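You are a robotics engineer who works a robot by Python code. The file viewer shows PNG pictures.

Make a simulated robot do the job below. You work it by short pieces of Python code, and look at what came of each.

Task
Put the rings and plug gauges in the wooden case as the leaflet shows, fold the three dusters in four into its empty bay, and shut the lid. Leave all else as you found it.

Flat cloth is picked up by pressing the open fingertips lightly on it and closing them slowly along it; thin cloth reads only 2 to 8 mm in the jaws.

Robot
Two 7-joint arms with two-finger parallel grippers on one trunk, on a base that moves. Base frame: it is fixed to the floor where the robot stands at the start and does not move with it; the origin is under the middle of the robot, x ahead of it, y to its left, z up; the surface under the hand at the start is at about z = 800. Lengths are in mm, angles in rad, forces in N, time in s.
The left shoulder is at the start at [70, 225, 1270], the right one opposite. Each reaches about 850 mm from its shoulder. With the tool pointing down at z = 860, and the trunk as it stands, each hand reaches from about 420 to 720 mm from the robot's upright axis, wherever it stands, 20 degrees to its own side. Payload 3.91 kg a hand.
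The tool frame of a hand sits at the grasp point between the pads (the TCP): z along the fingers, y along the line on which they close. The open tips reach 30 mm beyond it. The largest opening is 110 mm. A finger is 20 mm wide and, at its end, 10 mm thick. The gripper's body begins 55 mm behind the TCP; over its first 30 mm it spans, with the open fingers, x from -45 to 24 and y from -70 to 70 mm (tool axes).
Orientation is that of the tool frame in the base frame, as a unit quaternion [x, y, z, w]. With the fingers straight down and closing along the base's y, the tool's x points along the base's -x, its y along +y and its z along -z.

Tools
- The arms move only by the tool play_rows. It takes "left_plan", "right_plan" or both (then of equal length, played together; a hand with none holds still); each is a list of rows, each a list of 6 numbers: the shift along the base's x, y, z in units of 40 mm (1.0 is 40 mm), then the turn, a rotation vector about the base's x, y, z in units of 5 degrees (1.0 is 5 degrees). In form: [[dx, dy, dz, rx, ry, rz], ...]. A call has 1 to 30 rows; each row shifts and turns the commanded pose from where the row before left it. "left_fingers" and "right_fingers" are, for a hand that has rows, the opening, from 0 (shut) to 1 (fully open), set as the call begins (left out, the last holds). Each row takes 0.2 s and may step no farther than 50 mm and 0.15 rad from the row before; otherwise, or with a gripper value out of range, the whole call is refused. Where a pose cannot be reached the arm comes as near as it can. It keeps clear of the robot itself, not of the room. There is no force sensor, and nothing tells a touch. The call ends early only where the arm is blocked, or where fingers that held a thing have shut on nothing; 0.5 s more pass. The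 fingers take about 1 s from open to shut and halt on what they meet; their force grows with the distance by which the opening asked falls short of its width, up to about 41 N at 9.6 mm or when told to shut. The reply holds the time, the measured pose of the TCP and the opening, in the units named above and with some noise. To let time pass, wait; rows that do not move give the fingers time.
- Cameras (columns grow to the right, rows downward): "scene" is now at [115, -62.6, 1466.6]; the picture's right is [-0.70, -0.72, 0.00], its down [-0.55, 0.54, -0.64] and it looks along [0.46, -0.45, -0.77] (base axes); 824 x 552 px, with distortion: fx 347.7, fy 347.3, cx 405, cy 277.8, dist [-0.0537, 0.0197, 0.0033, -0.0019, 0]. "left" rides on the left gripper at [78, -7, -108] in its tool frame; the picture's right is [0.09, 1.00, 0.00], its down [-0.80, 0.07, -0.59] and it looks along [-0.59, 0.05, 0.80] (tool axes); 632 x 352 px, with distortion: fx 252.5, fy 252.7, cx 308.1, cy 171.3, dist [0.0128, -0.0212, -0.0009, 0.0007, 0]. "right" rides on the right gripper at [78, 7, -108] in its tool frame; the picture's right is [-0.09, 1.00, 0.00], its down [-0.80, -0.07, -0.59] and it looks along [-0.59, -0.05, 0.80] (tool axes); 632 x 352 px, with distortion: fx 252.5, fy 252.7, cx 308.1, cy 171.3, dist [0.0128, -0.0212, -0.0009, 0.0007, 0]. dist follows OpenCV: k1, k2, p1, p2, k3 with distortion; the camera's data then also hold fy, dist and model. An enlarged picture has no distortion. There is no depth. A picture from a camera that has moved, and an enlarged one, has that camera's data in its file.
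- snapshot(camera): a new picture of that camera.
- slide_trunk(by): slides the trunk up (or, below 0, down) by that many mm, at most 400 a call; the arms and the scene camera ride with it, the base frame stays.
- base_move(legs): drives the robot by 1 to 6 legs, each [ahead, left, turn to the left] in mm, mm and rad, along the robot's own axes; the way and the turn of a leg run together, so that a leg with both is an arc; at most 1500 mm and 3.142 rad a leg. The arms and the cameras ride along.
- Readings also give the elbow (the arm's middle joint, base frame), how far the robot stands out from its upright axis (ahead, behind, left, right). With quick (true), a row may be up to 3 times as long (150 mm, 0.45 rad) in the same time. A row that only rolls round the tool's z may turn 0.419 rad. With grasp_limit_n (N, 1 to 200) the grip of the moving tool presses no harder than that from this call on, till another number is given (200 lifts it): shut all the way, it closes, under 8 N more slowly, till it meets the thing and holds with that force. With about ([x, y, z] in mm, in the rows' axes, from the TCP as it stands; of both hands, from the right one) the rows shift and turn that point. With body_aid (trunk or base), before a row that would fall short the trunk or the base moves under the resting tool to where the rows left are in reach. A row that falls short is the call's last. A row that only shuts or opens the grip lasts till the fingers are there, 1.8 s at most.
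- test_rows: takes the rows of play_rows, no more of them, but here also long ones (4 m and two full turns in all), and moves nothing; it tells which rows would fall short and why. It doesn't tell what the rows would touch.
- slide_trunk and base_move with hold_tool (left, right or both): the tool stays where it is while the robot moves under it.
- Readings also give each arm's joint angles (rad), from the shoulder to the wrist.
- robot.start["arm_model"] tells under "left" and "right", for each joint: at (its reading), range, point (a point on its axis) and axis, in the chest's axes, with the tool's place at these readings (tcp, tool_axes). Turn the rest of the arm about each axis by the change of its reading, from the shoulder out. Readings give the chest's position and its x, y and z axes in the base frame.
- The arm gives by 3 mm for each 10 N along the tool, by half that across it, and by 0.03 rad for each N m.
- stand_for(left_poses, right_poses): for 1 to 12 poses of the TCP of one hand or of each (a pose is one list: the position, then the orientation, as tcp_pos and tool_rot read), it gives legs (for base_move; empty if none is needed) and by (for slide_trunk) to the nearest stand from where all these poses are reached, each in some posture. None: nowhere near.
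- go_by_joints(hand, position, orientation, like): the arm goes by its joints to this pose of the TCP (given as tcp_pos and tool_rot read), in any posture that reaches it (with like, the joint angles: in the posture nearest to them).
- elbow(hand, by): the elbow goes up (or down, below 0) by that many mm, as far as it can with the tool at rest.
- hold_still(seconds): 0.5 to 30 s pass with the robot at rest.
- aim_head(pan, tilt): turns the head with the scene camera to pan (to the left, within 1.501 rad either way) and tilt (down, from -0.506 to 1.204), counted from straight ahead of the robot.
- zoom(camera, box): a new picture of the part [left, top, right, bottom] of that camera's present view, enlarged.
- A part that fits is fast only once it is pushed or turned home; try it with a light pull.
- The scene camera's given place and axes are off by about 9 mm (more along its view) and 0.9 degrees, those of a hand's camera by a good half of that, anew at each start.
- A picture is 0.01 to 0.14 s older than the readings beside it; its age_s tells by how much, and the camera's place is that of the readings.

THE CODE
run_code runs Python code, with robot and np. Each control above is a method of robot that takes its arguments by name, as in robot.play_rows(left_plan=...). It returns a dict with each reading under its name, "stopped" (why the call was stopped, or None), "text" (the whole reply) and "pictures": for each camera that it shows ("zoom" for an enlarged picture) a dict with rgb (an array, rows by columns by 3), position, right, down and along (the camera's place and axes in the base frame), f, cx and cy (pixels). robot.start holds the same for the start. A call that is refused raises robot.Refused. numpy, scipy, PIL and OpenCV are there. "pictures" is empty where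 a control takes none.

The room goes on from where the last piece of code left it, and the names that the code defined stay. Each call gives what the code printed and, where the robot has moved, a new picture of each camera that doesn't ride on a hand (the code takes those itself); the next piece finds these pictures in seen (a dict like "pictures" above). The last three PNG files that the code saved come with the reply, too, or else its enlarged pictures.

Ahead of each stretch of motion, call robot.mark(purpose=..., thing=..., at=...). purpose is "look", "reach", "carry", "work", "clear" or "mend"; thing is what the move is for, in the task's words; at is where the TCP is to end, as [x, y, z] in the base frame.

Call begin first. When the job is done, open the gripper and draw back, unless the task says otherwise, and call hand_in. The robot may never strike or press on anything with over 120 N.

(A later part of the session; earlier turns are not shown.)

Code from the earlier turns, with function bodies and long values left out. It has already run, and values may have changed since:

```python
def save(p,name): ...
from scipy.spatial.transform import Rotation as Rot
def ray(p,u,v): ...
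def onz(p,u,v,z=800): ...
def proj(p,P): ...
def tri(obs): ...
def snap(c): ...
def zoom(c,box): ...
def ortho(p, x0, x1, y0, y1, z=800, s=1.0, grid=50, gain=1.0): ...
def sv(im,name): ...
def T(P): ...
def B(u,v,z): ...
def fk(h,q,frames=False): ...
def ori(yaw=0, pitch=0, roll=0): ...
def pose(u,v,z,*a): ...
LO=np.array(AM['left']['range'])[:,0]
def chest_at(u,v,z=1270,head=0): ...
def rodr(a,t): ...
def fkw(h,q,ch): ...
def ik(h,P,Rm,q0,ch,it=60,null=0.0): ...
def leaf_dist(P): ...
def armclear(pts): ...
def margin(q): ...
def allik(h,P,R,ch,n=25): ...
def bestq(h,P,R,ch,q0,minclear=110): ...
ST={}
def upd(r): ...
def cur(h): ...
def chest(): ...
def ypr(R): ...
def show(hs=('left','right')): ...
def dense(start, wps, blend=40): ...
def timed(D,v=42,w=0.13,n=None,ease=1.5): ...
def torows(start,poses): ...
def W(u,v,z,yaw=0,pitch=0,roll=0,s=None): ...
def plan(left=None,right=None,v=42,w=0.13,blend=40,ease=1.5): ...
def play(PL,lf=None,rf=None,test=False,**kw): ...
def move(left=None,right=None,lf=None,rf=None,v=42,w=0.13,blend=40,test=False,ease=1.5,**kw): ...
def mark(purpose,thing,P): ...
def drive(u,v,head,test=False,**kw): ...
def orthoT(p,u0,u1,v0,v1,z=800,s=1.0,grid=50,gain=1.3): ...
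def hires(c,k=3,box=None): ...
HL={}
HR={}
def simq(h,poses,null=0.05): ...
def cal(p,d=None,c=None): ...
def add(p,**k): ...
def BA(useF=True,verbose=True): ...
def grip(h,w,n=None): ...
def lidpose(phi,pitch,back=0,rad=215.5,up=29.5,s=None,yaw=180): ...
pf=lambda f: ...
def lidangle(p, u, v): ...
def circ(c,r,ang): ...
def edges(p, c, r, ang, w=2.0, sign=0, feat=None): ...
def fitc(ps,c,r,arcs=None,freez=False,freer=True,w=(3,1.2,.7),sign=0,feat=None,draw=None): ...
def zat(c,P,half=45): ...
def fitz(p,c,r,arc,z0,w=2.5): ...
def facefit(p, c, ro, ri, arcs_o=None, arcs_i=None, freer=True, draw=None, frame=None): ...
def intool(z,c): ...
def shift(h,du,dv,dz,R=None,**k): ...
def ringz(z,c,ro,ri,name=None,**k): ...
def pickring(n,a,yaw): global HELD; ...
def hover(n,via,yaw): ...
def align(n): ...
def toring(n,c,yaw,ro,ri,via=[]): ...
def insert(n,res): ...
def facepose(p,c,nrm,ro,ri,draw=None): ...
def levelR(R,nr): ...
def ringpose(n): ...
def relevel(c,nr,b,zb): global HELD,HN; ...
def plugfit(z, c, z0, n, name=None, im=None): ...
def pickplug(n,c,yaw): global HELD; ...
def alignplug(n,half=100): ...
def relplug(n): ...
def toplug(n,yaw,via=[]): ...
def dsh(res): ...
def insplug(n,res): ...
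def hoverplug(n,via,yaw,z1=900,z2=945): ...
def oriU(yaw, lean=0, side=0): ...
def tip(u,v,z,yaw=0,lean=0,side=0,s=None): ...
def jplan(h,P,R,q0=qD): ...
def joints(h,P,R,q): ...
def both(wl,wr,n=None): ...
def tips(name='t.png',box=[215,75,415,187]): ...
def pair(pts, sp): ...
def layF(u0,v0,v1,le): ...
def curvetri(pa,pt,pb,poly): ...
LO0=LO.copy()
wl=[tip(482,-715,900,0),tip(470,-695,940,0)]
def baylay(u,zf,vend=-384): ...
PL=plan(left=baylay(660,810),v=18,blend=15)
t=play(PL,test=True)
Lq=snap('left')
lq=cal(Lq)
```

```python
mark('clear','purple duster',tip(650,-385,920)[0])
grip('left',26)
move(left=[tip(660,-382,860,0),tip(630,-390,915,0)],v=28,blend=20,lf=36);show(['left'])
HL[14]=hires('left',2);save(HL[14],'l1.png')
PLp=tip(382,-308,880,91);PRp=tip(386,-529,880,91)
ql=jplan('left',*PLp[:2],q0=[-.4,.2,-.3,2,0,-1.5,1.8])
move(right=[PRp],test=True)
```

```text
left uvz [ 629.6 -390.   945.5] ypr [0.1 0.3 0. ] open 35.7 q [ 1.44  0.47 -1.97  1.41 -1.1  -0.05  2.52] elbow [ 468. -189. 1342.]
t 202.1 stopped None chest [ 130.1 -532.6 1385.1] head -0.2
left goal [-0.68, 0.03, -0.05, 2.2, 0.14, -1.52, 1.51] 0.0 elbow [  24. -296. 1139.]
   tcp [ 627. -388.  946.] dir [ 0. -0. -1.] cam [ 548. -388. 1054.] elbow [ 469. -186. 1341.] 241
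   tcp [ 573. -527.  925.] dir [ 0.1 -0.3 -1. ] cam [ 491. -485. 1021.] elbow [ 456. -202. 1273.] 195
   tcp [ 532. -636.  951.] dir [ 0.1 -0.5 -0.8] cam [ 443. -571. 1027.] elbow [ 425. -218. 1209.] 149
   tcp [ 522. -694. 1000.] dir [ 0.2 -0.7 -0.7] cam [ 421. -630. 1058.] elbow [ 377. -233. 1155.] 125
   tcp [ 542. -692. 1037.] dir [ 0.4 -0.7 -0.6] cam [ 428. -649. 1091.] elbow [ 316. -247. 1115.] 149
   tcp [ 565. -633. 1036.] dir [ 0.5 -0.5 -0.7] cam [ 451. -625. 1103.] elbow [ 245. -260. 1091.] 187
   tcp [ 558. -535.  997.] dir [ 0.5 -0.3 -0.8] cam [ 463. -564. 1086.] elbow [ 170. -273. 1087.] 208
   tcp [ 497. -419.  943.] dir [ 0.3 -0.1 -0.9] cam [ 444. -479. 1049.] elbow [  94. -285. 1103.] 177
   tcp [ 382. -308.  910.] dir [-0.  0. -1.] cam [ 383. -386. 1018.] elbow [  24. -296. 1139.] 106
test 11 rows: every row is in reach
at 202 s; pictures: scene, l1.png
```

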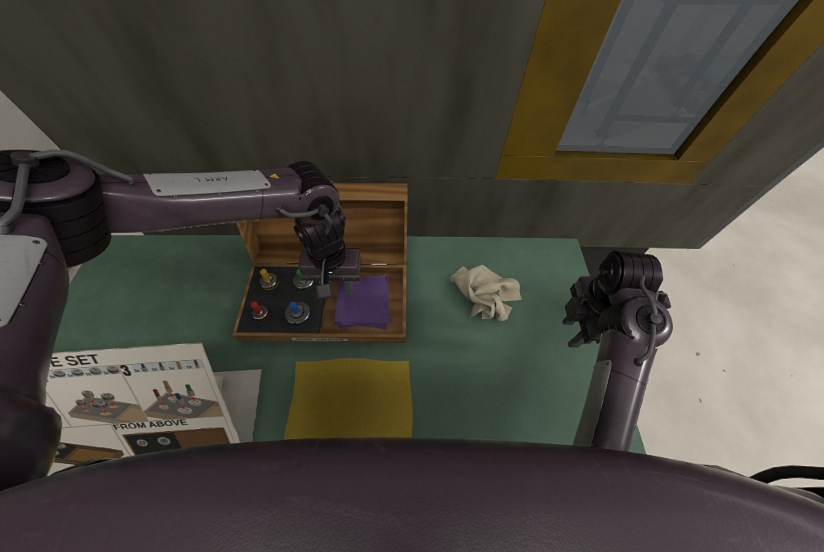

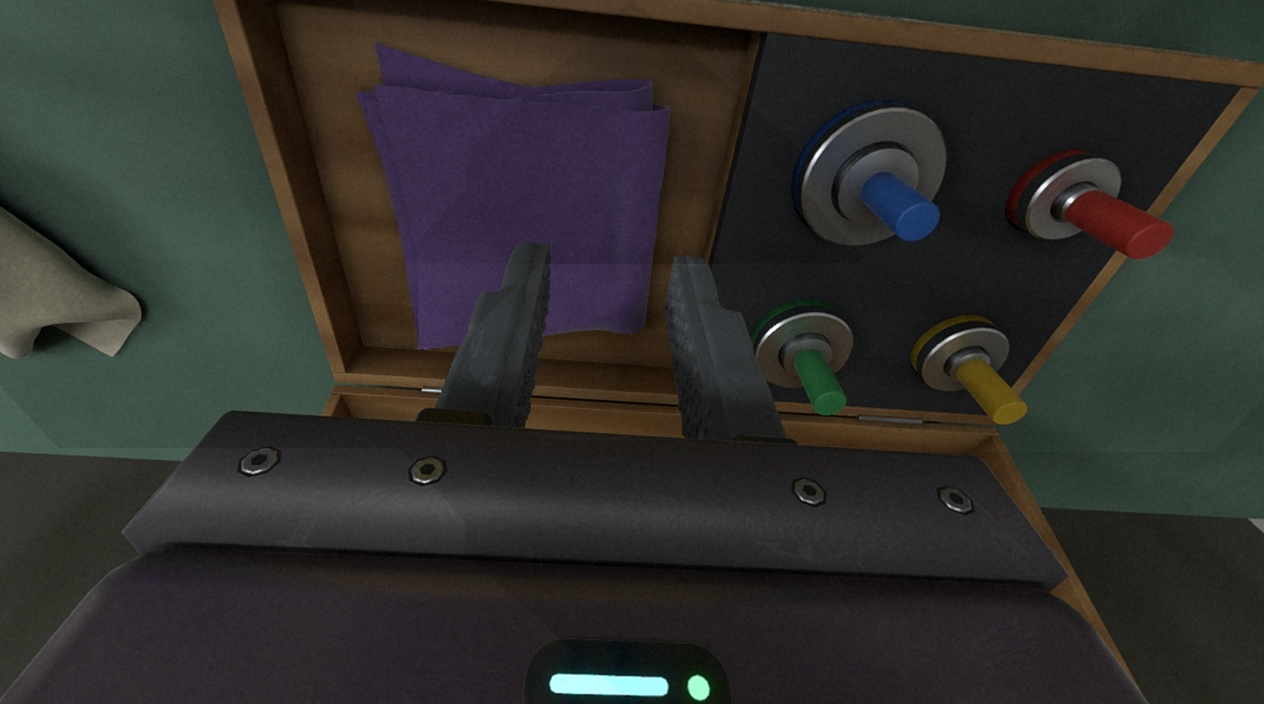

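```python
LO[:]=LO0
def selfmotion(h,P,R,q0,ch,n=120):
    q,e,pts=ik(h,P,R.as_matrix(),q0,ch);out=[];prev=None
    for k in range(n):
        p,Rm,pts,axs=fkw(h,q,ch);J=np.r_[np.cross(axs,p-pts).T/300,axs.T];nv=np.linalg.svd(J)[2][-1]
        if prev is None:
            if fkw(h,q+.01*nv,ch)[2][3][2]>pts[3][2]:nv=-nv
        elif nv@prev<0:nv=-nv
        prev=nv;out.append((q.copy(),T(pts[3]),armclear(pts),margin(q)));q=q+.06*nv
        for _ in range(3):
            p,Rm,pts,axs=fkw(h,q,ch);J=np.r_[np.cross(axs,p-pts).T/300,axs.T];q=q+np.linalg.pinv(J)@np.r_[(P-p)/300,Rot.from_matrix(R.as_matrix()@Rm.T).as_rotvec()]
        if q[4]>0:break
    return out
ch=chest();q0=np.array(ST['left_joint angles'])
for t in [(630,-390,915,0),(560,-420,880,0),(500,-450,870,0),(500,-520,870,0)]:
    P,R,_=tip(*t);o=selfmotion('left',P,R,q0,ch);print(t,'min margin',round(min(x[3] for x in o),2),'min clear',round(min(x[2] for x in o)))
    for x in o[::12]:print('    ',x[0].round(2).tolist(),x[1].round(),round(x[2]))
```

```text
(630, -390, 915, 0) min margin -3.01 min clear 113
     [1.44, 0.45, -1.97, 1.38, -1.1, -0.04, 2.52] [ 471. -191. 1339.] 245
     [1.14, 0.5, -1.48, 1.31, -1.35, -0.33, 2.33] [ 446. -180. 1272.] 199
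     [0.86, 0.42, -0.99, 1.23, -1.55, -0.68, 2.18] [ 417. -198. 1210.] 147
     [0.66, 0.24, -0.51, 1.15, -1.76, -1.08, 2.08] [ 391. -244. 1163.] 114
     [0.61, 0.01, -0.11, 1.0, -2.05, -1.49, 2.13] [ 385. -304. 1151.] 128
     [0.73, -0.09, 0.02, 0.74, -2.49, -1.7, 2.53] [ 410. -331. 1174.] 158
     [0.84, -0.13, -0.04, 0.49, -2.9, -1.81, 3.03] [ 432. -344. 1202.] 186
     [0.85, -0.16, -0.2, 0.47, -3.33, -1.82, 3.57] [ 432. -357. 1205.] 200
     [0.73, -0.16, -0.31, 0.7, -3.74, -1.72, 4.07] [ 408. -361. 1178.] 191
     [0.59, -0.21, -0.25, 0.97, -4.18, -1.53, 4.5] [ 375. -373. 1152.] 196
(560, -420, 880, 0) min margin -3.17 min clear 100
     [1.35, 0.46, -1.99, 1.56, -1.05, -0.19, 2.67] [ 466. -190. 1315.] 213
     [1.02, 0.52, -1.51, 1.5, -1.3, -0.46, 2.47] [ 428. -174. 1243.] 163
     [0.7, 0.45, -1.02, 1.44, -1.52, -0.77, 2.32] [ 384. -192. 1178.] 116
     [0.46, 0.25, -0.56, 1.36, -1.75, -1.13, 2.2] [ 342. -243. 1129.] 101
     [0.39, -0.01, -0.2, 1.23, -2.1, -1.49, 2.29] [ 329. -311. 1115.] 127
     [0.47, -0.1, -0.15, 1.04, -2.57, -1.62, 2.76] [ 350. -340. 1129.] 153
     [0.53, -0.15, -0.23, 0.93, -3.02, -1.66, 3.3] [ 363. -354. 1139.] 173
     [0.5, -0.17, -0.35, 0.97, -3.46, -1.65, 3.85] [ 355. -363. 1136.] 187
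     [0.41, -0.18, -0.42, 1.12, -3.91, -1.58, 4.37] [ 329. -366. 1122.] 199
     [0.27, -0.3, -0.26, 1.3, -4.37, -1.35, 4.7] [ 291. -399. 1115.] 228
(500, -450, 870, 0) min margin -3.32 min clear 108
     [1.29, 0.42, -2.0, 1.69, -1.06, -0.31, 2.82] [ 465. -199. 1300.] 203
     [0.94, 0.5, -1.53, 1.64, -1.32, -0.56, 2.63] [ 418. -179. 1224.] 148
     [0.59, 0.43, -1.05, 1.58, -1.55, -0.85, 2.48] [ 362. -196. 1158.] 110
     [0.33, 0.22, -0.61, 1.51, -1.82, -1.2, 2.38] [ 308. -251. 1111.] 120
     [0.27, -0.02, -0.34, 1.37, -2.26, -1.48, 2.59] [ 294. -318. 1100.] 154
     [0.32, -0.11, -0.34, 1.24, -2.73, -1.56, 3.09] [ 308. -346. 1108.] 178
     [0.33, -0.16, -0.43, 1.2, -3.19, -1.58, 3.64] [ 310. -360. 1112.] 199
     [0.28, -0.17, -0.52, 1.26, -3.64, -1.55, 4.19] [ 294. -367. 1107.] 216
     [0.16, -0.21, -0.51, 1.4, -4.12, -1.45, 4.66] [ 259. -377. 1100.] 238
     [0.01, -0.46, -0.23, 1.53, -4.54, -1.11, 4.78] [ 219. -444. 1119.] 238
(500, -520, 870, 0) min margin -3.24 min clear 125
     [1.27, 0.21, -1.96, 1.55, -1.11, -0.29, 2.91] [ 478. -262. 1288.] 226
     [0.93, 0.28, -1.52, 1.49, -1.37, -0.6, 2.7] [ 434. -243. 1211.] 154
     [0.61, 0.21, -1.06, 1.42, -1.59, -0.95, 2.54] [ 376. -260. 1147.] 125
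     [0.37, 0.02, -0.63, 1.34, -1.83, -1.34, 2.43] [ 319. -312. 1110.] 164
     [0.34, -0.18, -0.41, 1.17, -2.26, -1.6, 2.7] [ 311. -366. 1113.] 203
     [0.41, -0.25, -0.44, 1.01, -2.72, -1.67, 3.22] [ 328. -388. 1127.] 222
     [0.43, -0.29, -0.56, 0.94, -3.15, -1.68, 3.77] [ 332. -401. 1134.] 234
     [0.39, -0.28, -0.69, 1.01, -3.59, -1.66, 4.32] [ 318. -401. 1127.] 239
     [0.28, -0.25, -0.76, 1.18, -4.04, -1.6, 4.83] [ 291. -392. 1113.] 243
     [0.1, -0.36, -0.56, 1.35, -4.47, -1.31, 5.08] [ 241. -422. 1111.] 292
at 202 s; pictures: none, as the robot has not moved
```

```python
def jeval(h,qa,q1,ch):
    Ps=[];cl=[];lo=[]
    for s in np.linspace(0,1,21):
        p,Rm,pts,_=fkw(h,qa+s*(q1-qa),ch);Ps.append(p);cl.append(min(armclear(pts),leaf_dist(np.array([p+Rm@x for x in([100,0,-108],[0,70,-60],[0,-70,-60],[0,0,30])])).min()+45));lo.append((p+Rm@[0,0,30])[2])
    Ps=np.array(Ps);a,b=Ps[0],Ps[-1];t=np.clip((Ps-a)@(b-a)/((b-a)@(b-a)),0,1)
    return np.linalg.norm(Ps-a-t[:,None]*(b-a),axis=1).max(),min(cl),min(lo),min(a[2],b[2])-Ps[:,2].min()
qa=np.array(ST['left_joint angles']);best=[]
for t in [(382,-308,880,91),(400,-340,900,80,15),(420,-380,920,70,25),(440,-400,930,60,35),(420,-450,930,70,20)]:
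    P,R,_=tip(*t);rows=[]
    for j5 in(-1.3,-.9,-.5,0,.5):
        for j3 in(0,-.8):
            q,e,pts=ik('left',P,R.as_matrix(),[-.3,.3,j3,2,j5,-1.4,2-j5*.7],ch)
            if e<.5 and q[1]>-.15 and margin(q)>.1:rows.append((jeval('left',qa,q,ch),q,T(pts[3])))
    rows.sort(key=lambda x:x[0][0]);print(t)
    for x in rows[:3]:print('   ',np.round(x[0]),x[1].round(2).tolist(),x[2].round())
```

```text
(382, -308, 880, 91)
    [328. 106. 880.   0.] [-0.66, 0.08, -0.13, 2.19, 0.42, -1.52, 1.32] [  29. -284. 1136.]
    [332. 106. 880.   0.] [-0.67, 0.06, -0.09, 2.2, 0.29, -1.52, 1.41] [  26. -290. 1138.]
    [341. 106. 880.   0.] [-0.68, -0.0, 0.01, 2.2, -0.08, -1.52, 1.66] [  24. -305. 1139.]
(400, -340, 900, 80, 15)
    [173. 112. 872.  28.] [-0.51, 0.8, -0.34, 2.28, -0.7, -1.17, 2.88] [ 110.  -95. 1188.]
    [195. 115. 875.  26.] [-0.58, 0.72, -0.28, 2.28, -0.61, -1.19, 2.72] [  88. -111. 1182.]
    [224. 116. 877.  23.] [-0.66, 0.62, -0.23, 2.29, -0.47, -1.21, 2.48] [  62. -134. 1177.]
(420, -380, 920, 70, 25)
    [ 85. 114. 858.  60.] [0.41, 1.09, -1.49, 2.32, -0.12, -1.23, 2.87] [ 260.  -48. 1242.]
    [ 89. 113. 857.  60.] [0.37, 1.09, -1.46, 2.32, -0.08, -1.23, 2.82] [ 255.  -48. 1240.]
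    [104. 110. 857.  61.] [0.22, 1.08, -1.35, 2.32, 0.08, -1.23, 2.62] [ 236.  -50. 1231.]
(440, -400, 930, 60, 35)
    [112. 120. 872.  47.] [0.94, 0.78, -2.35, 2.24, 1.1, -1.3, 2.08] [ 369. -105. 1240.]
    [116. 119. 872.  48.] [0.89, 0.78, -2.31, 2.24, 1.15, -1.29, 2.01] [ 362. -104. 1233.]
    [131. 115. 871.  48.] [0.72, 0.81, -2.15, 2.23, 1.24, -1.24, 1.8] [ 333. -100. 1212.]
(420, -450, 930, 70, 20)
    [112. 123. 868.  49.] [-0.05, 0.66, -0.87, 2.24, -0.63, -1.47, 2.89] [ 197. -134. 1138.]
    [118. 123. 867.  51.] [-0.04, 0.7, -0.95, 2.25, -0.36, -1.46, 2.69] [ 200. -124. 1145.]
    [120. 122. 867.  51.] [-0.03, 0.71, -0.97, 2.25, -0.29, -1.46, 2.64] [ 201. -122. 1146.]
at 202 s; pictures: none, as the robot has not moved
```

```python
P,R,_=tip(420,-430,910,60,22);cand=[]
for j2 in(.5,.7,.9):
  for j5 in(-.3,0,.3,.6):
    for j3 in(-.6,-1,-1.4):
        q,e,pts=ik('left',P,R.as_matrix(),[0,j2,j3,2.2,j5,-1.4,2.3-j5*.7],ch)
        if e<.5:cand.append((jeval('left',qa,q,ch),q,T(pts[3])))
cand.sort(key=lambda x:x[1][6])
for x in cand[::3]:print(np.round(x[0]),x[1].round(2).tolist(),x[2].round())
```

```text
[146. 114. 865.  45.] [0.05, 0.79, -1.29, 2.22, 0.63, -1.34, 1.81] [ 214. -107. 1159.]
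[142. 114. 865.  46.] [0.06, 0.8, -1.29, 2.22, 0.58, -1.35, 1.86] [ 215. -105. 1161.]
[139. 115. 864.  47.] [0.06, 0.8, -1.28, 2.22, 0.53, -1.35, 1.91] [ 216. -103. 1163.]
[128. 115. 862.  48.] [0.08, 0.83, -1.26, 2.23, 0.34, -1.35, 2.08] [ 221.  -97. 1169.]
[125. 115. 861.  49.] [0.09, 0.83, -1.26, 2.23, 0.29, -1.35, 2.12] [ 222.  -96. 1170.]
[123. 115. 861.  49.] [0.09, 0.84, -1.25, 2.23, 0.25, -1.35, 2.16] [ 222.  -95. 1171.]
[114. 116. 860.  50.] [0.11, 0.85, -1.23, 2.23, 0.08, -1.35, 2.31] [ 226.  -92. 1174.]
[111. 116. 859.  51.] [0.11, 0.85, -1.22, 2.23, 0.02, -1.35, 2.37] [ 228.  -92. 1175.]
[109. 116. 859.  51.] [0.12, 0.85, -1.22, 2.23, -0.02, -1.35, 2.41] [ 229.  -92. 1175.]
[101. 117. 858.  51.] [0.14, 0.85, -1.2, 2.23, -0.2, -1.35, 2.57] [ 234.  -91. 1176.]
[ 99. 118. 858.  51.] [0.15, 0.85, -1.19, 2.23, -0.24, -1.35, 2.6] [ 235.  -92. 1176.]
[ 98. 118. 858.  51.] [0.15, 0.85, -1.19, 2.23, -0.26, -1.35, 2.63] [ 236.  -92. 1177.]
at 202 s; pictures: none, as the robot has not moved
```

```python
mark('reach','yellow duster',PLp[0])
joints('left',P,R,[0.06,0.8,-1.28,2.22,0.53,-1.35,1.91]);show(['left'])
PLp=tip(382,-308,865,91);PRp=tip(386,-529,865,91)
PL=plan(left=[tip(395,-340,895,82,8),PLp],right=[tip(450,-700,915,90),PRp],v=36,blend=50);t=play(PL,test=True)
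if 'every row' in t:
    play(PL,lf=38,rf=38);show()
    HL[15]=hires('left',2);HR[15]=hires('right',2);save(HL[15],'l1.png');save(HR[15],'r1.png')
```

```text
left uvz [ 409.  -429.6  937.9] ypr [ 61.7  10.7 -19.3] open 35.7 q [ 0.04  0.81 -1.27  2.23  0.55 -1.34  1.87] elbow [ 211. -104. 1164.]
t 206.0 stopped None chest [ 127.9 -532.3 1384.1] head -0.2
test 12 rows: every row is in reach
left uvz [ 381.3 -308.9  894.8] ypr [90.9 -0.   0.2] open 38.8 q [-0.67  0.03 -0.07  2.15  0.25 -1.48  1.41] elbow [  26. -299. 1136.]
right uvz [ 385.9 -529.2  895.4] ypr [91.  -0.2 -0. ] open 37.4 q [-0.2   0.19 -0.79  1.89 -0.25 -1.62 -0.53] elbow [ 149. -801. 1090.]
t 209.4 stopped None chest [ 126.6 -531.7 1384.1] head -0.2
at 209 s; pictures: scene, l1.png, r1.png
```

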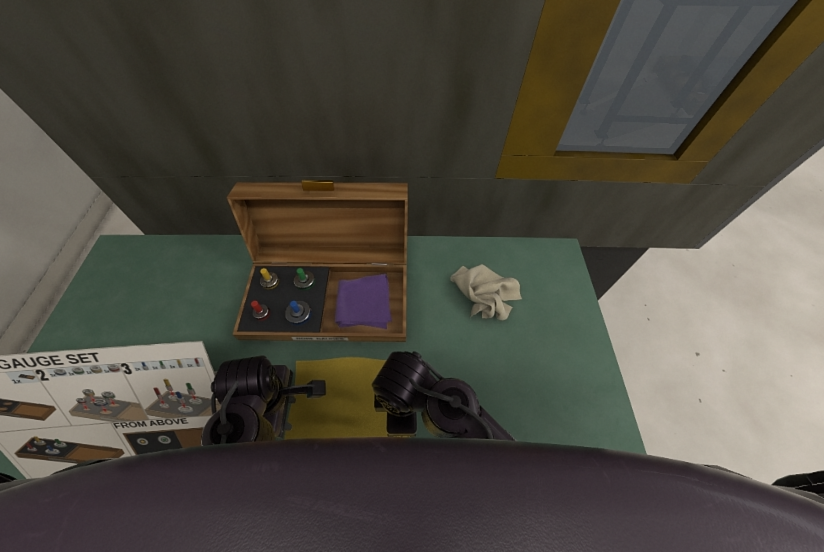

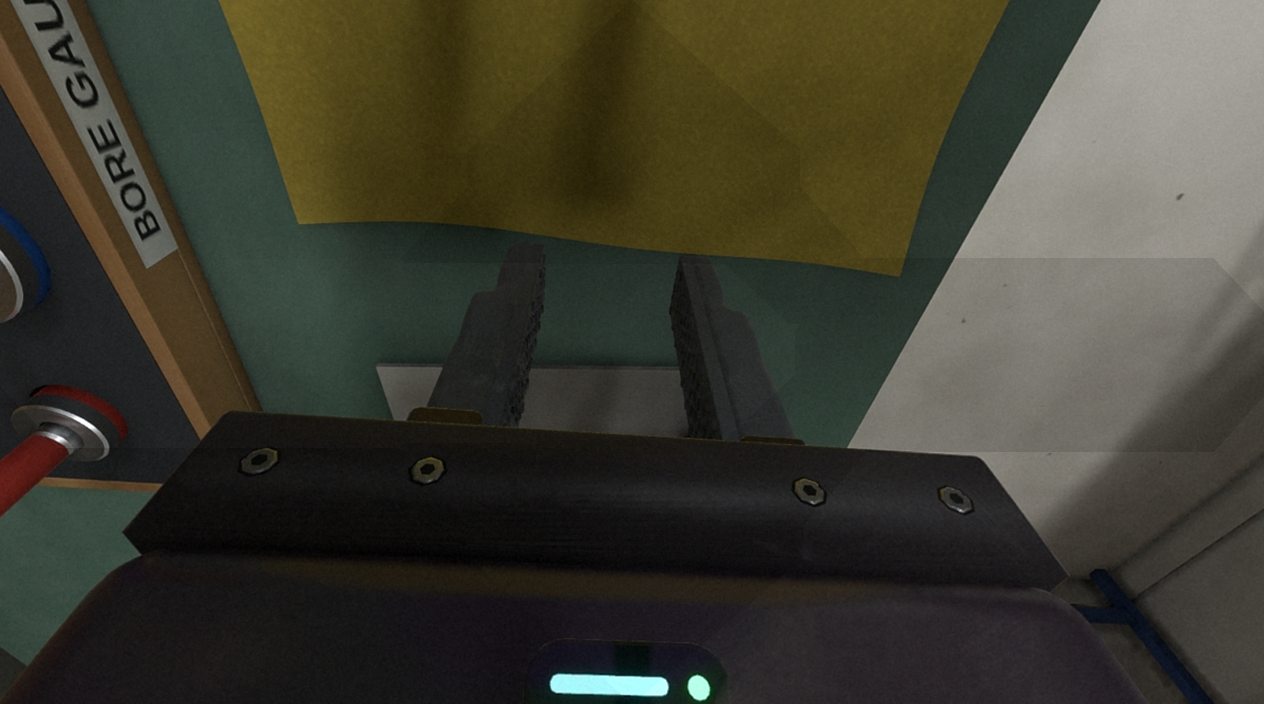

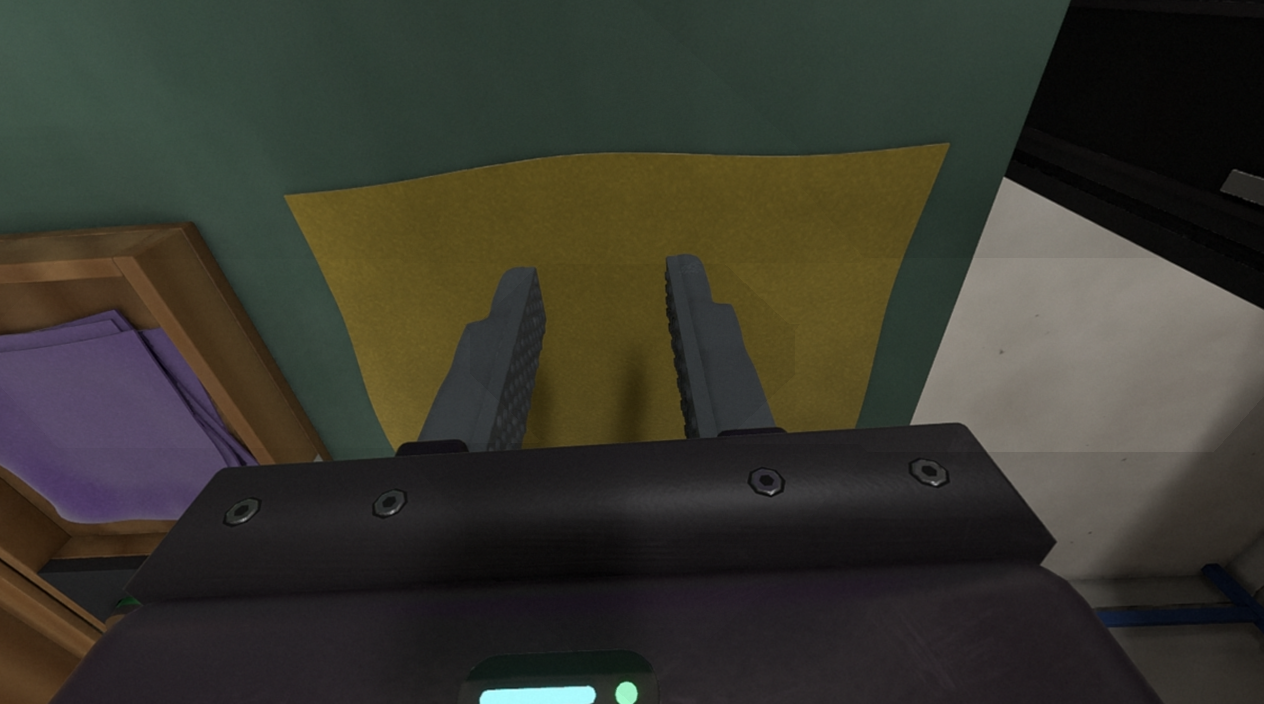

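```python
l15=cal(HL[15]);r15=cal(HR[15])
A=[T(onz(l15,*x,801))[:2] for x in((299,224),(901,276),(600,243))];Bq=[T(onz(r15,*x,801))[:2] for x in((285,196),(949,143),(615,152))];print(A,Bq)
a=np.array([(A[0][0]+A[1][0])/2+1,A[2][1]-20]);b=np.array([(Bq[0][0]+Bq[1][0])/2+1,Bq[2][1]+20])
AN=np.degrees(np.arctan2(-(a-b)[0],(a-b)[1]));YW=90+AN;SP=np.linalg.norm(a-b);m=(a+b)/2;print(a,b,AN,SP)
up=[(m[0],m[1],860,AN*.5,0),(m[0]-8,m[1]-12,905,0,0),(360,-445,932,0,0)]
lay=[(372,-445,924,0,0),(397,-445,906,0,0),(439,-445,870,0,0),(482,-445,831,0,0),(507,-445,809,0,0)]
t=move(**pair([(m[0],m[1],800,AN,0)]+up+lay,SP),v=22,test=True)
if 'every row' in t:
    mark('reach','yellow duster',tip(*a,800,YW)[0])
    move(left=[tip(*a,812,YW,s=24),tip(*a,799.5,YW,s=6)],right=[tip(*b,812,YW,s=24),tip(*b,799.5,YW,s=6)],blend=0);show()
    both(0,0,7);show();tips('t1.png')
```

```text
[array([ 509.55, -284.67]), array([ 247.91, -287.77]), array([ 384.1 , -289.45])] [array([ 516.01, -544.37]), array([ 253.94, -547.98]), array([ 381.34, -552.94])]
[ 379.73 -309.45] [ 385.98 -532.94] 1.6020037854547866 223.57664029785033
test 19 rows: every row is in reach
left uvz [ 380.5 -309.1  831.5] ypr [91.8  0.  -0.2] open 37.8 q [-0.62 -0.05 -0.02  1.95  0.23 -1.31  1.37] elbow [  37. -324. 1129.]
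right uvz [ 386.3 -532.9  831.6] ypr [91.5  0.2  0. ] open 37.4 q [-0.15  0.21 -0.82  1.7  -0.24 -1.43 -0.52] elbow [ 163. -807. 1089.]
t 211.3 stopped None chest [ 125.8 -532.3 1384.2] head -0.2
left uvz [ 380.5 -309.2  831.4] ypr [91.9  0.2 -0.3] open 2.4 q [-0.62 -0.05 -0.03  1.95  0.24 -1.31  1.37] elbow [  37. -322. 1129.]
right uvz [ 386.2 -532.9  831.6] ypr [91.5 -0.1 -0.2] open 2.4 q [-0.15  0.22 -0.83  1.7  -0.24 -1.43 -0.51] elbow [ 164. -808. 1089.]
t 214.1 stopped None chest [ 125.6 -531.9 1384.1] head -0.2
at 214 s; pictures: scene, t1.png
```

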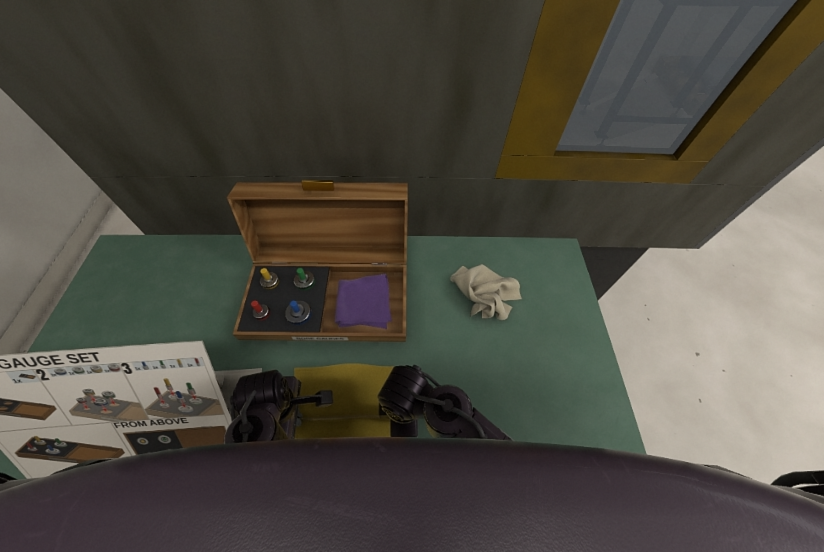

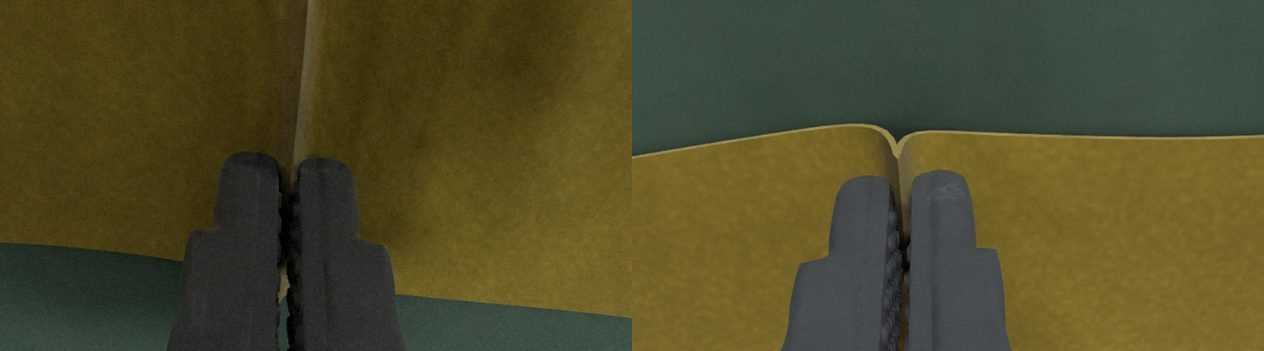

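```python
mark('work','yellow duster',B(507,-333,839))
move(**pair(up,SP),v=22,blend=20);show()
save(zoom('right',[200,20,420,180]),'r0.png')
if min(ST['left_opening'],ST['right_opening'])>1.2:
    PL=plan(**pair(lay,SP),v=18,blend=15);t=play(PL,test=True)
    if 'every row' in t: play(PL);show()
sv(np.hstack([snap('left')['rgb'],snap('right')['rgb']]),'l1.png')
```

```text
left uvz [ 358.9 -332.8  960.3] ypr [90.  -0.3  0.1] open 2.4 q [-0.74  0.22 -0.22  2.38  0.31 -1.62  1.56] elbow [  10. -247. 1155.]
right uvz [ 359.9 -557.1  960. ] ypr [90.4  0.4 -0. ] open 2.4 q [-0.34  0.23 -0.72  2.16 -0.27 -1.76 -0.56] elbow [ 111. -814. 1101.]
t 216.5 stopped None chest [ 126.4 -531.8 1384.2] head -0.2
test 13 rows: every row is in reach
left uvz [ 507.3 -333.4  838.9] ypr [90.   0.1  0.2] open 2.4 q [-0.21  0.   -0.12  1.68  0.25 -1.47  1.44] elbow [ 152. -309. 1087.]
right uvz [ 506.5 -556.9  838.6] ypr [90.  -0.2 -0. ] open 2.4 q [ 0.    0.03 -0.55  1.49 -0.29 -1.47 -0.74] elbow [ 212. -757. 1084.]
t 220.4 stopped None chest [ 127.9 -531.8 1384.2] head -0.2
at 220 s; pictures: scene, r0.png, l1.png
```

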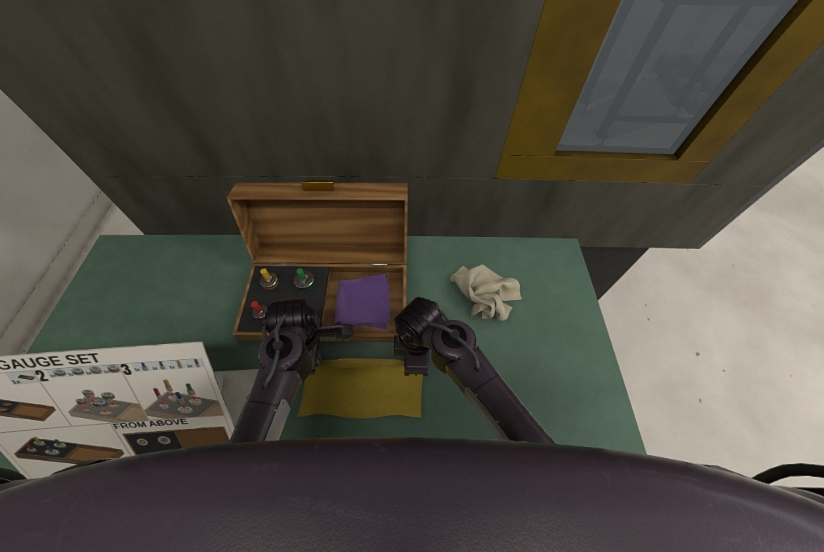

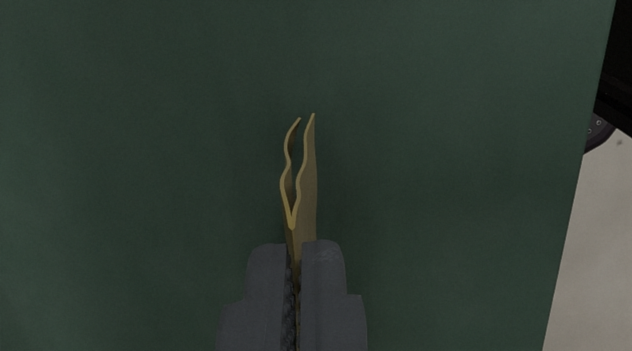

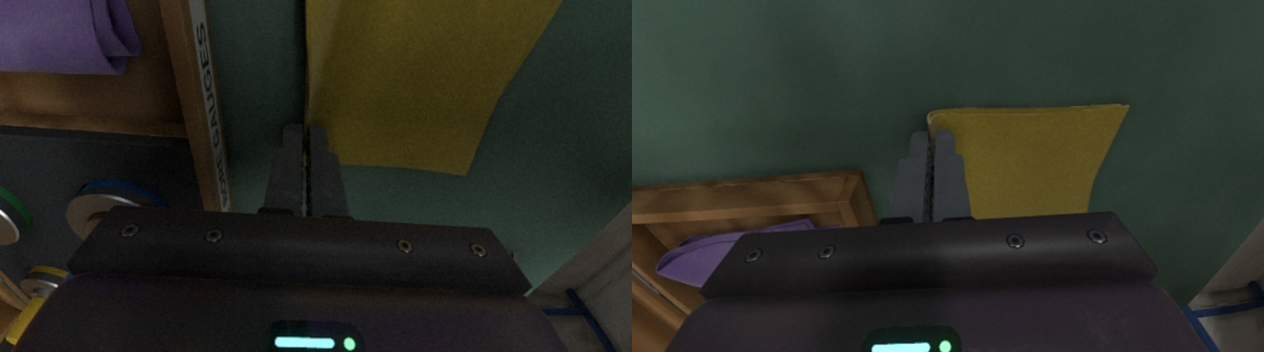

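```python
mark('clear','yellow duster',B(507,-333,890))
both(26,26)
wl=[tip(509,-333,850,90),tip(485,-390,880,45),tip(457,-445,865,0)]
wr=[tip(509,-557,850,90),tip(520,-680,930,60),tip(600,-800,950,20)]
PL=plan(left=wl,right=wr,v=34,w=.145,blend=25);t=play(PL,test=True)
mark('reach','yellow duster',tip(457,-445,803,0)[0])
if 'every row' in t: play(PL,lf=44,rf=60);show()
HL[16]=hires('left',2);save(HL[16],'l1.png');HR[16]=hires('right',3);save(HR[16],'r1.png')
```

```text
test 14 rows: every row is in reach
left uvz [ 457.6 -445.3  895.2] ypr [ 0.1 -0.1 -0.5] open 43.8 q [-0.27  0.09 -0.38  1.9  -0.28 -1.61  0.68] elbow [ 132. -287. 1091.]
right uvz [ 600.2 -801.5  979.4] ypr [20.1  0.2  0.3] open 59.5 q [ 0.13  0.12 -0.05  1.73  0.44 -1.87 -0.74] elbow [ 251. -791. 1091.]
t 225.8 stopped None chest [ 128.5 -533.1 1384.2] head -0.2
at 226 s; pictures: scene, l1.png, r1.png
```

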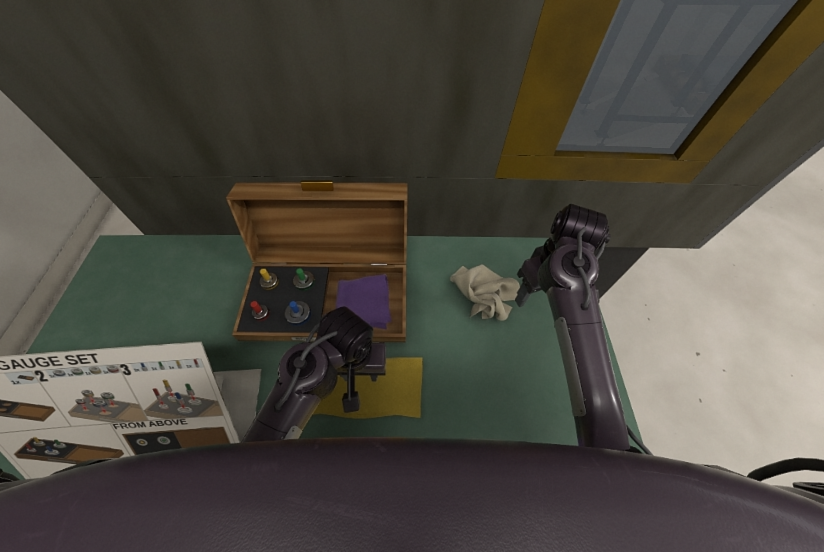

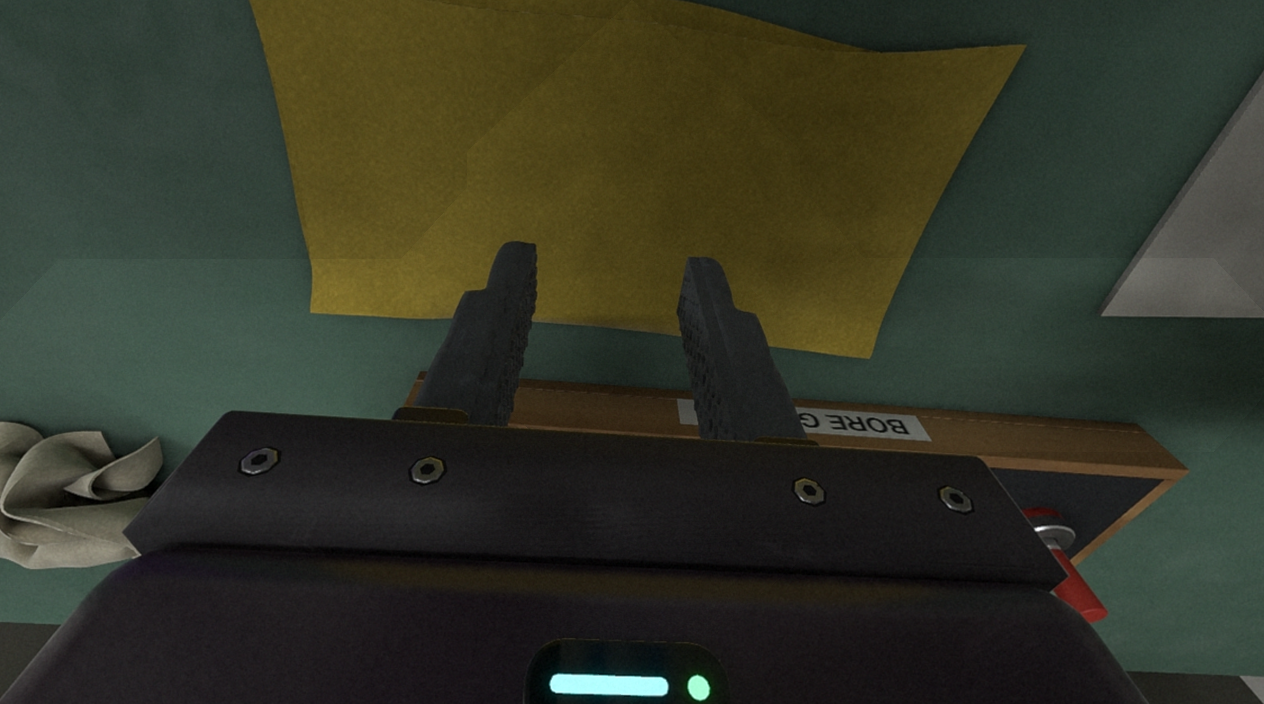

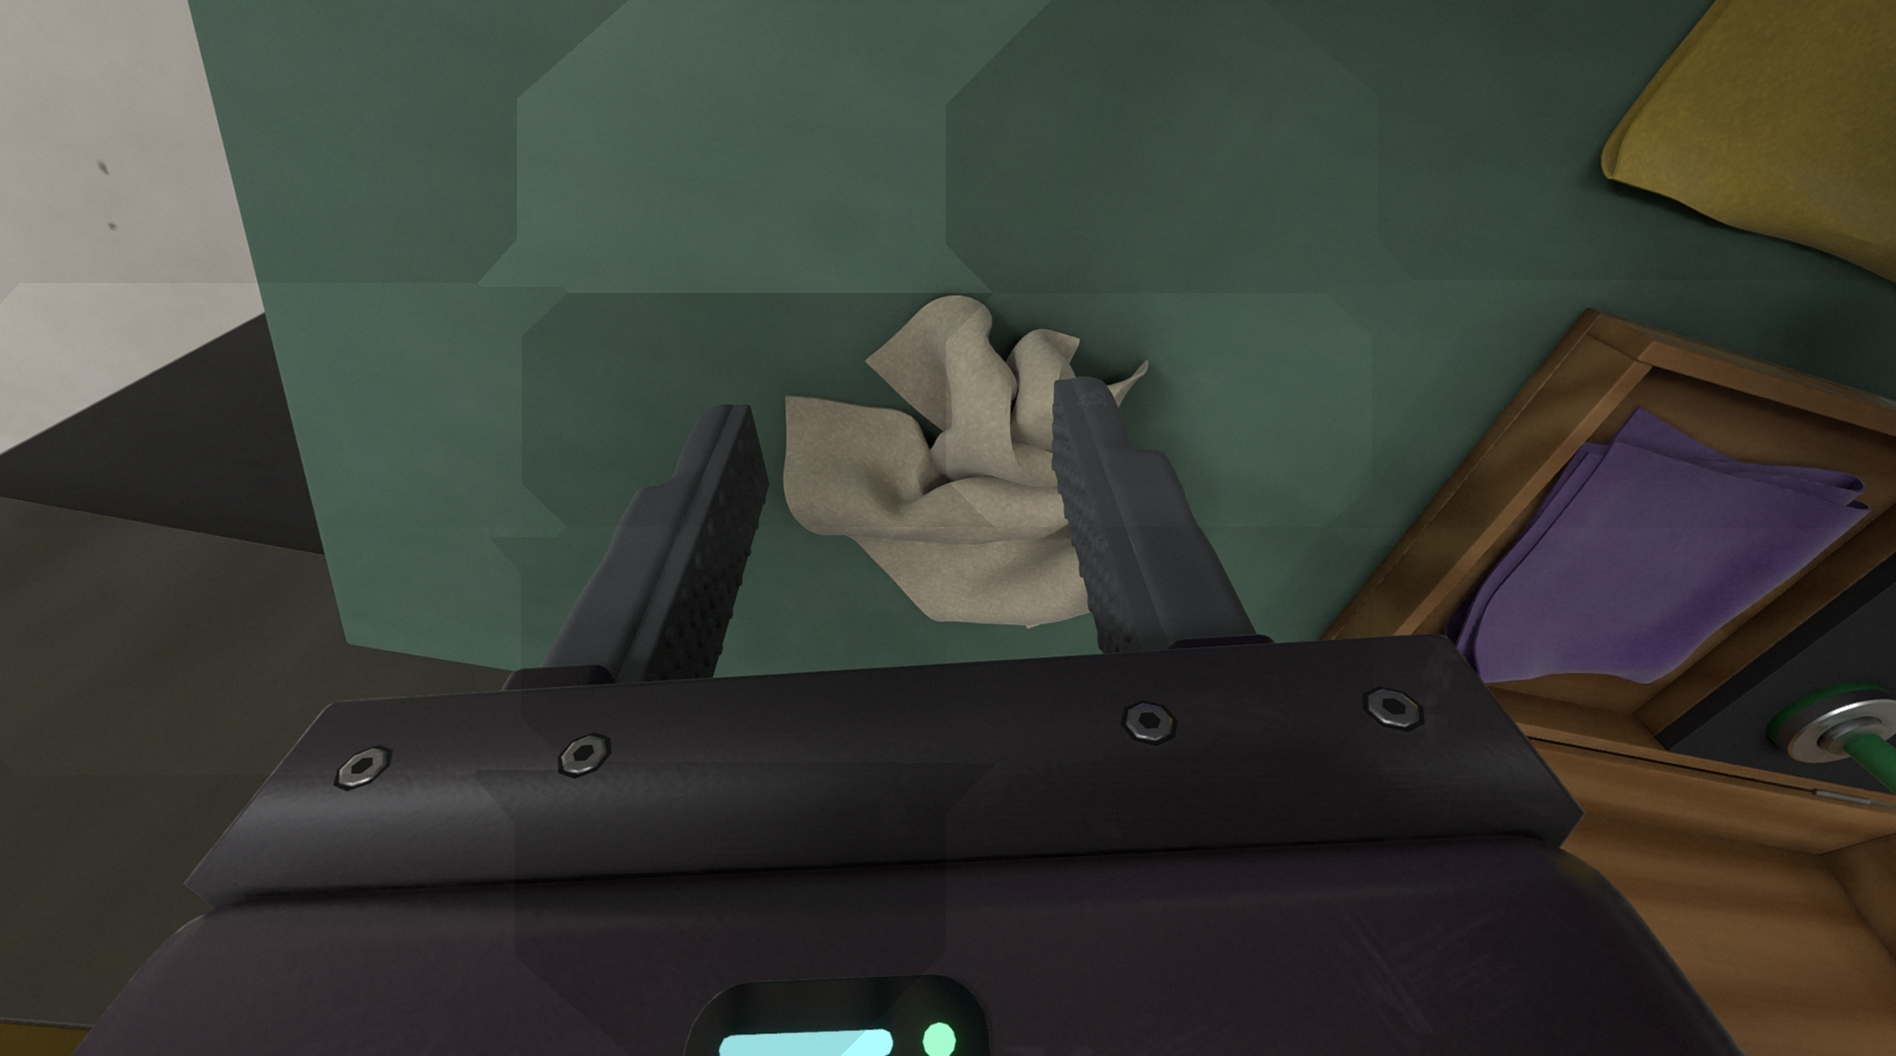

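```python
l16=cal(HL[16]);K=[T(onz(l16,*x))[:2] for x in((311,312,806),(871,358,806),(1026,45,803),(252,0,803),(640,12,803),(610,326,808))];print(K)
c=((K[4][0]+K[5][0])/2-6,(K[0][1]+K[1][1]+K[2][1]+K[3][1])/4);print(c)
move(left=[tip(*c,815,0,s=22),tip(*c,801,0,s=6)],blend=0);show(['left']);grip('left',0,7);show(['left'])
mark('work','yellow duster',tip(*c,945)[0])
move(left=[tip(*c,842,0)],v=14);show(['left'])
HL[17]=hires('left',2);save(HL[17],'l1.png');save(zoom('scene',[295,345,425,435]),'s.png')
```

```text
[array([ 522.98, -578.87]), array([ 523.58, -311.5 ]), array([ 389.79, -311.21]), array([ 402.32, -567.99]), array([ 393.26, -442.37]), array([ 515.78, -441.08])]
(np.float64(448.5194643176617), np.float64(-442.3932712584739))
left uvz [ 448.8 -442.8  831.9] ypr [0.1 0.1 0. ] open 43.8 q [-0.23  0.17 -0.44  1.72 -0.36 -1.43  0.83] elbow [ 145. -264. 1091.]
t 227.6 stopped None chest [ 128.1 -532.9 1383.9] head -0.2
left uvz [ 448.7 -442.8  832.2] ypr [0.1 0.4 0.3] open 3.8 q [-0.23  0.18 -0.45  1.73 -0.35 -1.42  0.83] elbow [ 145. -262. 1091.]
t 231.1 stopped None chest [ 128.4 -533.  1383.9] head -0.2
left uvz [ 448.6 -442.2  870.2] ypr [-0.4 -0.3 -0. ] open 3.8 q [-0.27  0.13 -0.38  1.84 -0.39 -1.54  0.78] elbow [ 133. -278. 1092.]
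t 232.5 stopped None chest [ 128.5 -533.  1383.9] head -0.2
at 232 s; pictures: scene, l1.png, s.png
```

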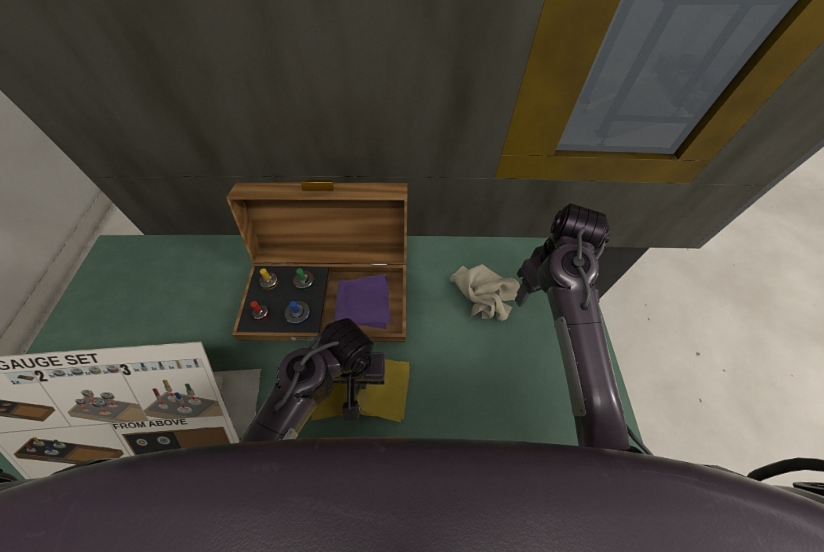

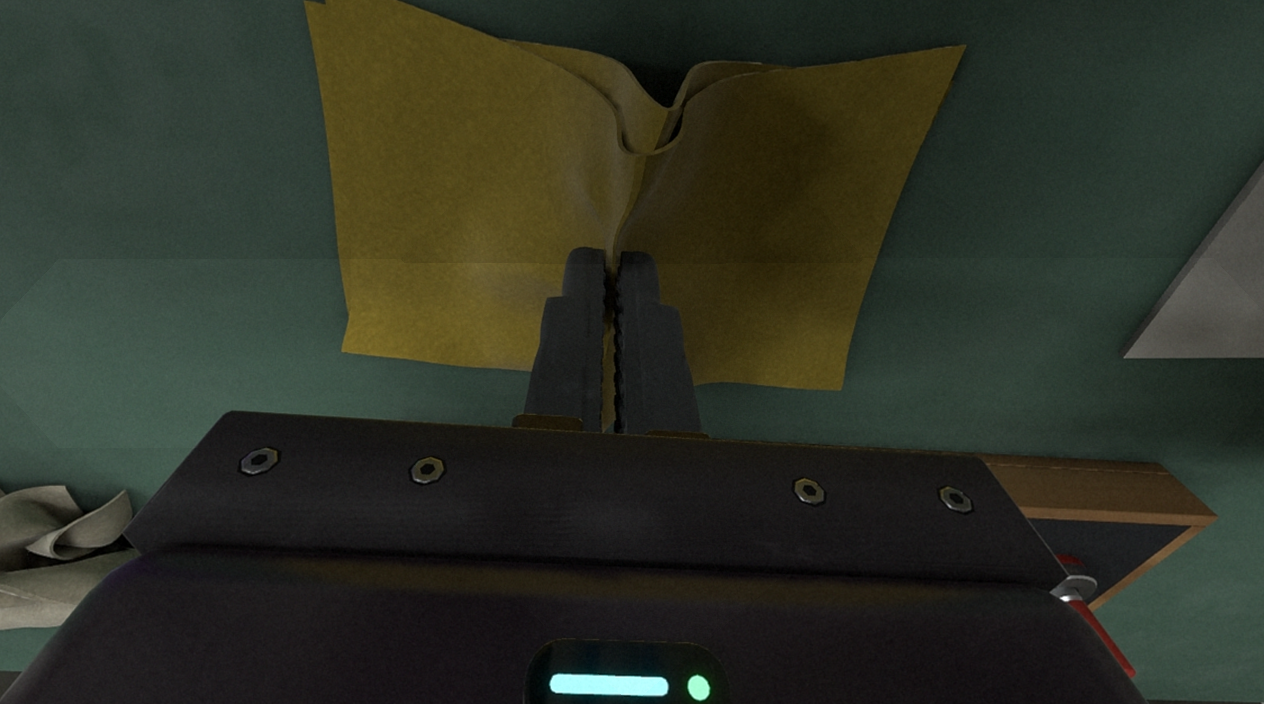

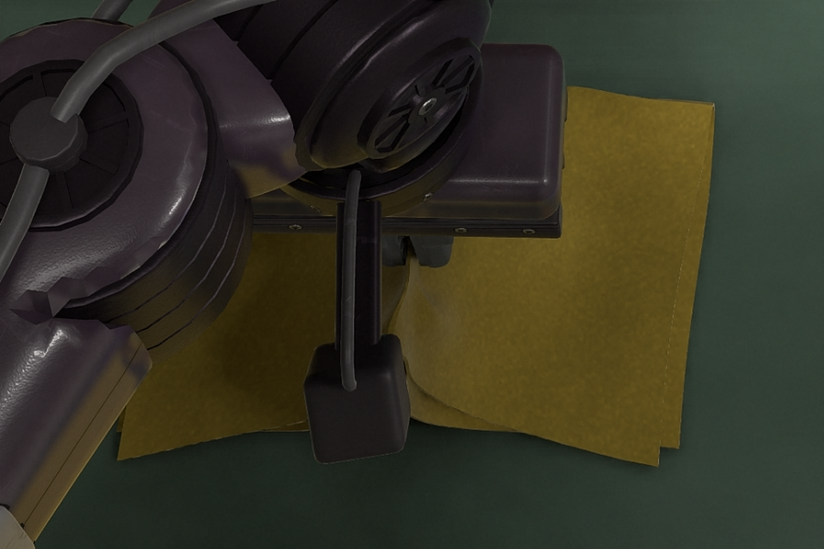

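```python
carry=[tip(c[0],c[1],935,0),tip(500,-480,968,0),tip(610,-545,968,0),tip(655,-548,958,0)]
def baylay2(u,zf,vend):
    d=vend+384
    return [tip(u,-520+d*.3,935,0),tip(u,-470+d,906,0),tip(u,-428+d,zf+56,0),tip(u,-398+d,zf+27,0,s=12),tip(u,vend,zf+10,0,s=9)]
PL=plan(left=carry+baylay2(655,821,-388),v=22,blend=25);t=play(PL,test=True)
for o in simq('left',PL['left'],0.3)[::3]:print(o[0].round(2).tolist(),round(o[1]),round(o[2]),o[3].round())
```

```text
test 29 rows: left hand would fall short: row 14, 15, 16 (row 14: the arm would meet the robot's body; short by 20.0 mm and 0.0 rad; another posture of the arm reaches the last pose; with body_aid the robot looks for a place from which the rows are in reach)
[-0.27, 0.11, -0.38, 1.85, -0.37, -1.57, 0.76] 0 180 [ 133. -280. 1091.]
[-0.29, 0.09, -0.41, 2.04, -0.18, -1.74, 0.6] 0 204 [ 128. -285. 1091.]
[-0.11, 0.08, -0.53, 2.02, 0.05, -1.89, 0.49] 0 217 [ 181. -291. 1084.]
[0.1, -0.0, -0.58, 1.82, 0.16, -1.91, 0.43] 0 210 [ 243. -318. 1087.]
[0.29, -0.11, -0.59, 1.56, 0.24, -1.87, 0.36] 0 206 [ 296. -349. 1104.]
[0.45, -0.2, -0.51, 1.26, 0.28, -1.76, 0.26] 0 210 [ 339. -376. 1129.]
[0.38, -0.14, -0.41, 1.27, 0.25, -1.69, 0.19] 0 193 [ 323. -357. 1116.]
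[0.33, -0.09, -0.3, 1.27, 0.18, -1.61, 0.13] 0 168 [ 309. -340. 1107.]
[0.31, -0.07, -0.22, 1.23, 0.08, -1.54, 0.15] 0 151 [ 304. -332. 1105.]
[0.31, -0.05, -0.17, 1.18, -0.06, -1.49, 0.23] 0 134 [ 304. -323. 1104.]
at 232 s; pictures: scene
```

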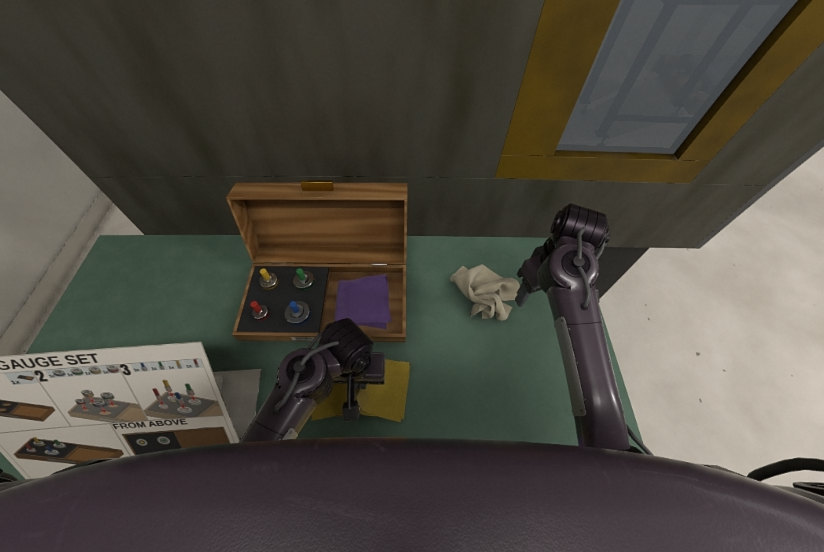

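```python
carry=[tip(c[0],c[1],935,0),tip(500,-480,968,0,0,-4),tip(610,-545,968,0,0,-14),tip(655,-552,958,0,0,-16)]
def baylay2(u,zf,vend):
    d=vend+384
    return [tip(u,-520+d*.3,933,0,0,-14),tip(u,-470+d,905,0,0,-11),tip(u,-428+d,zf+55,0,0,-8),tip(u,-398+d,zf+27,0,0,-6,s=12),tip(u,vend,zf+10,0,0,-5,s=9)]
t=move(left=carry+baylay2(655,821,-388),v=22,blend=25,test=True)
if 'every row' in t:
    mark('carry','yellow duster',tip(655,-388,831)[0])
    move(left=carry,v=24,blend=30);show(['left'])
    save(snap('left'),'l1.png');save(zoom('scene',[330,240,470,360]),'s.png')
```

```text
test 29 rows: left hand would fall short: row 10, 11, 12, 13, 14, 15, 16 (row 10: the arm would meet the robot's body; short by 22.0 mm and 0.035 rad; another posture of the arm reaches the last pose; with body_aid the robot looks for a place from which the rows are in reach)
at 232 s; pictures: scene
```

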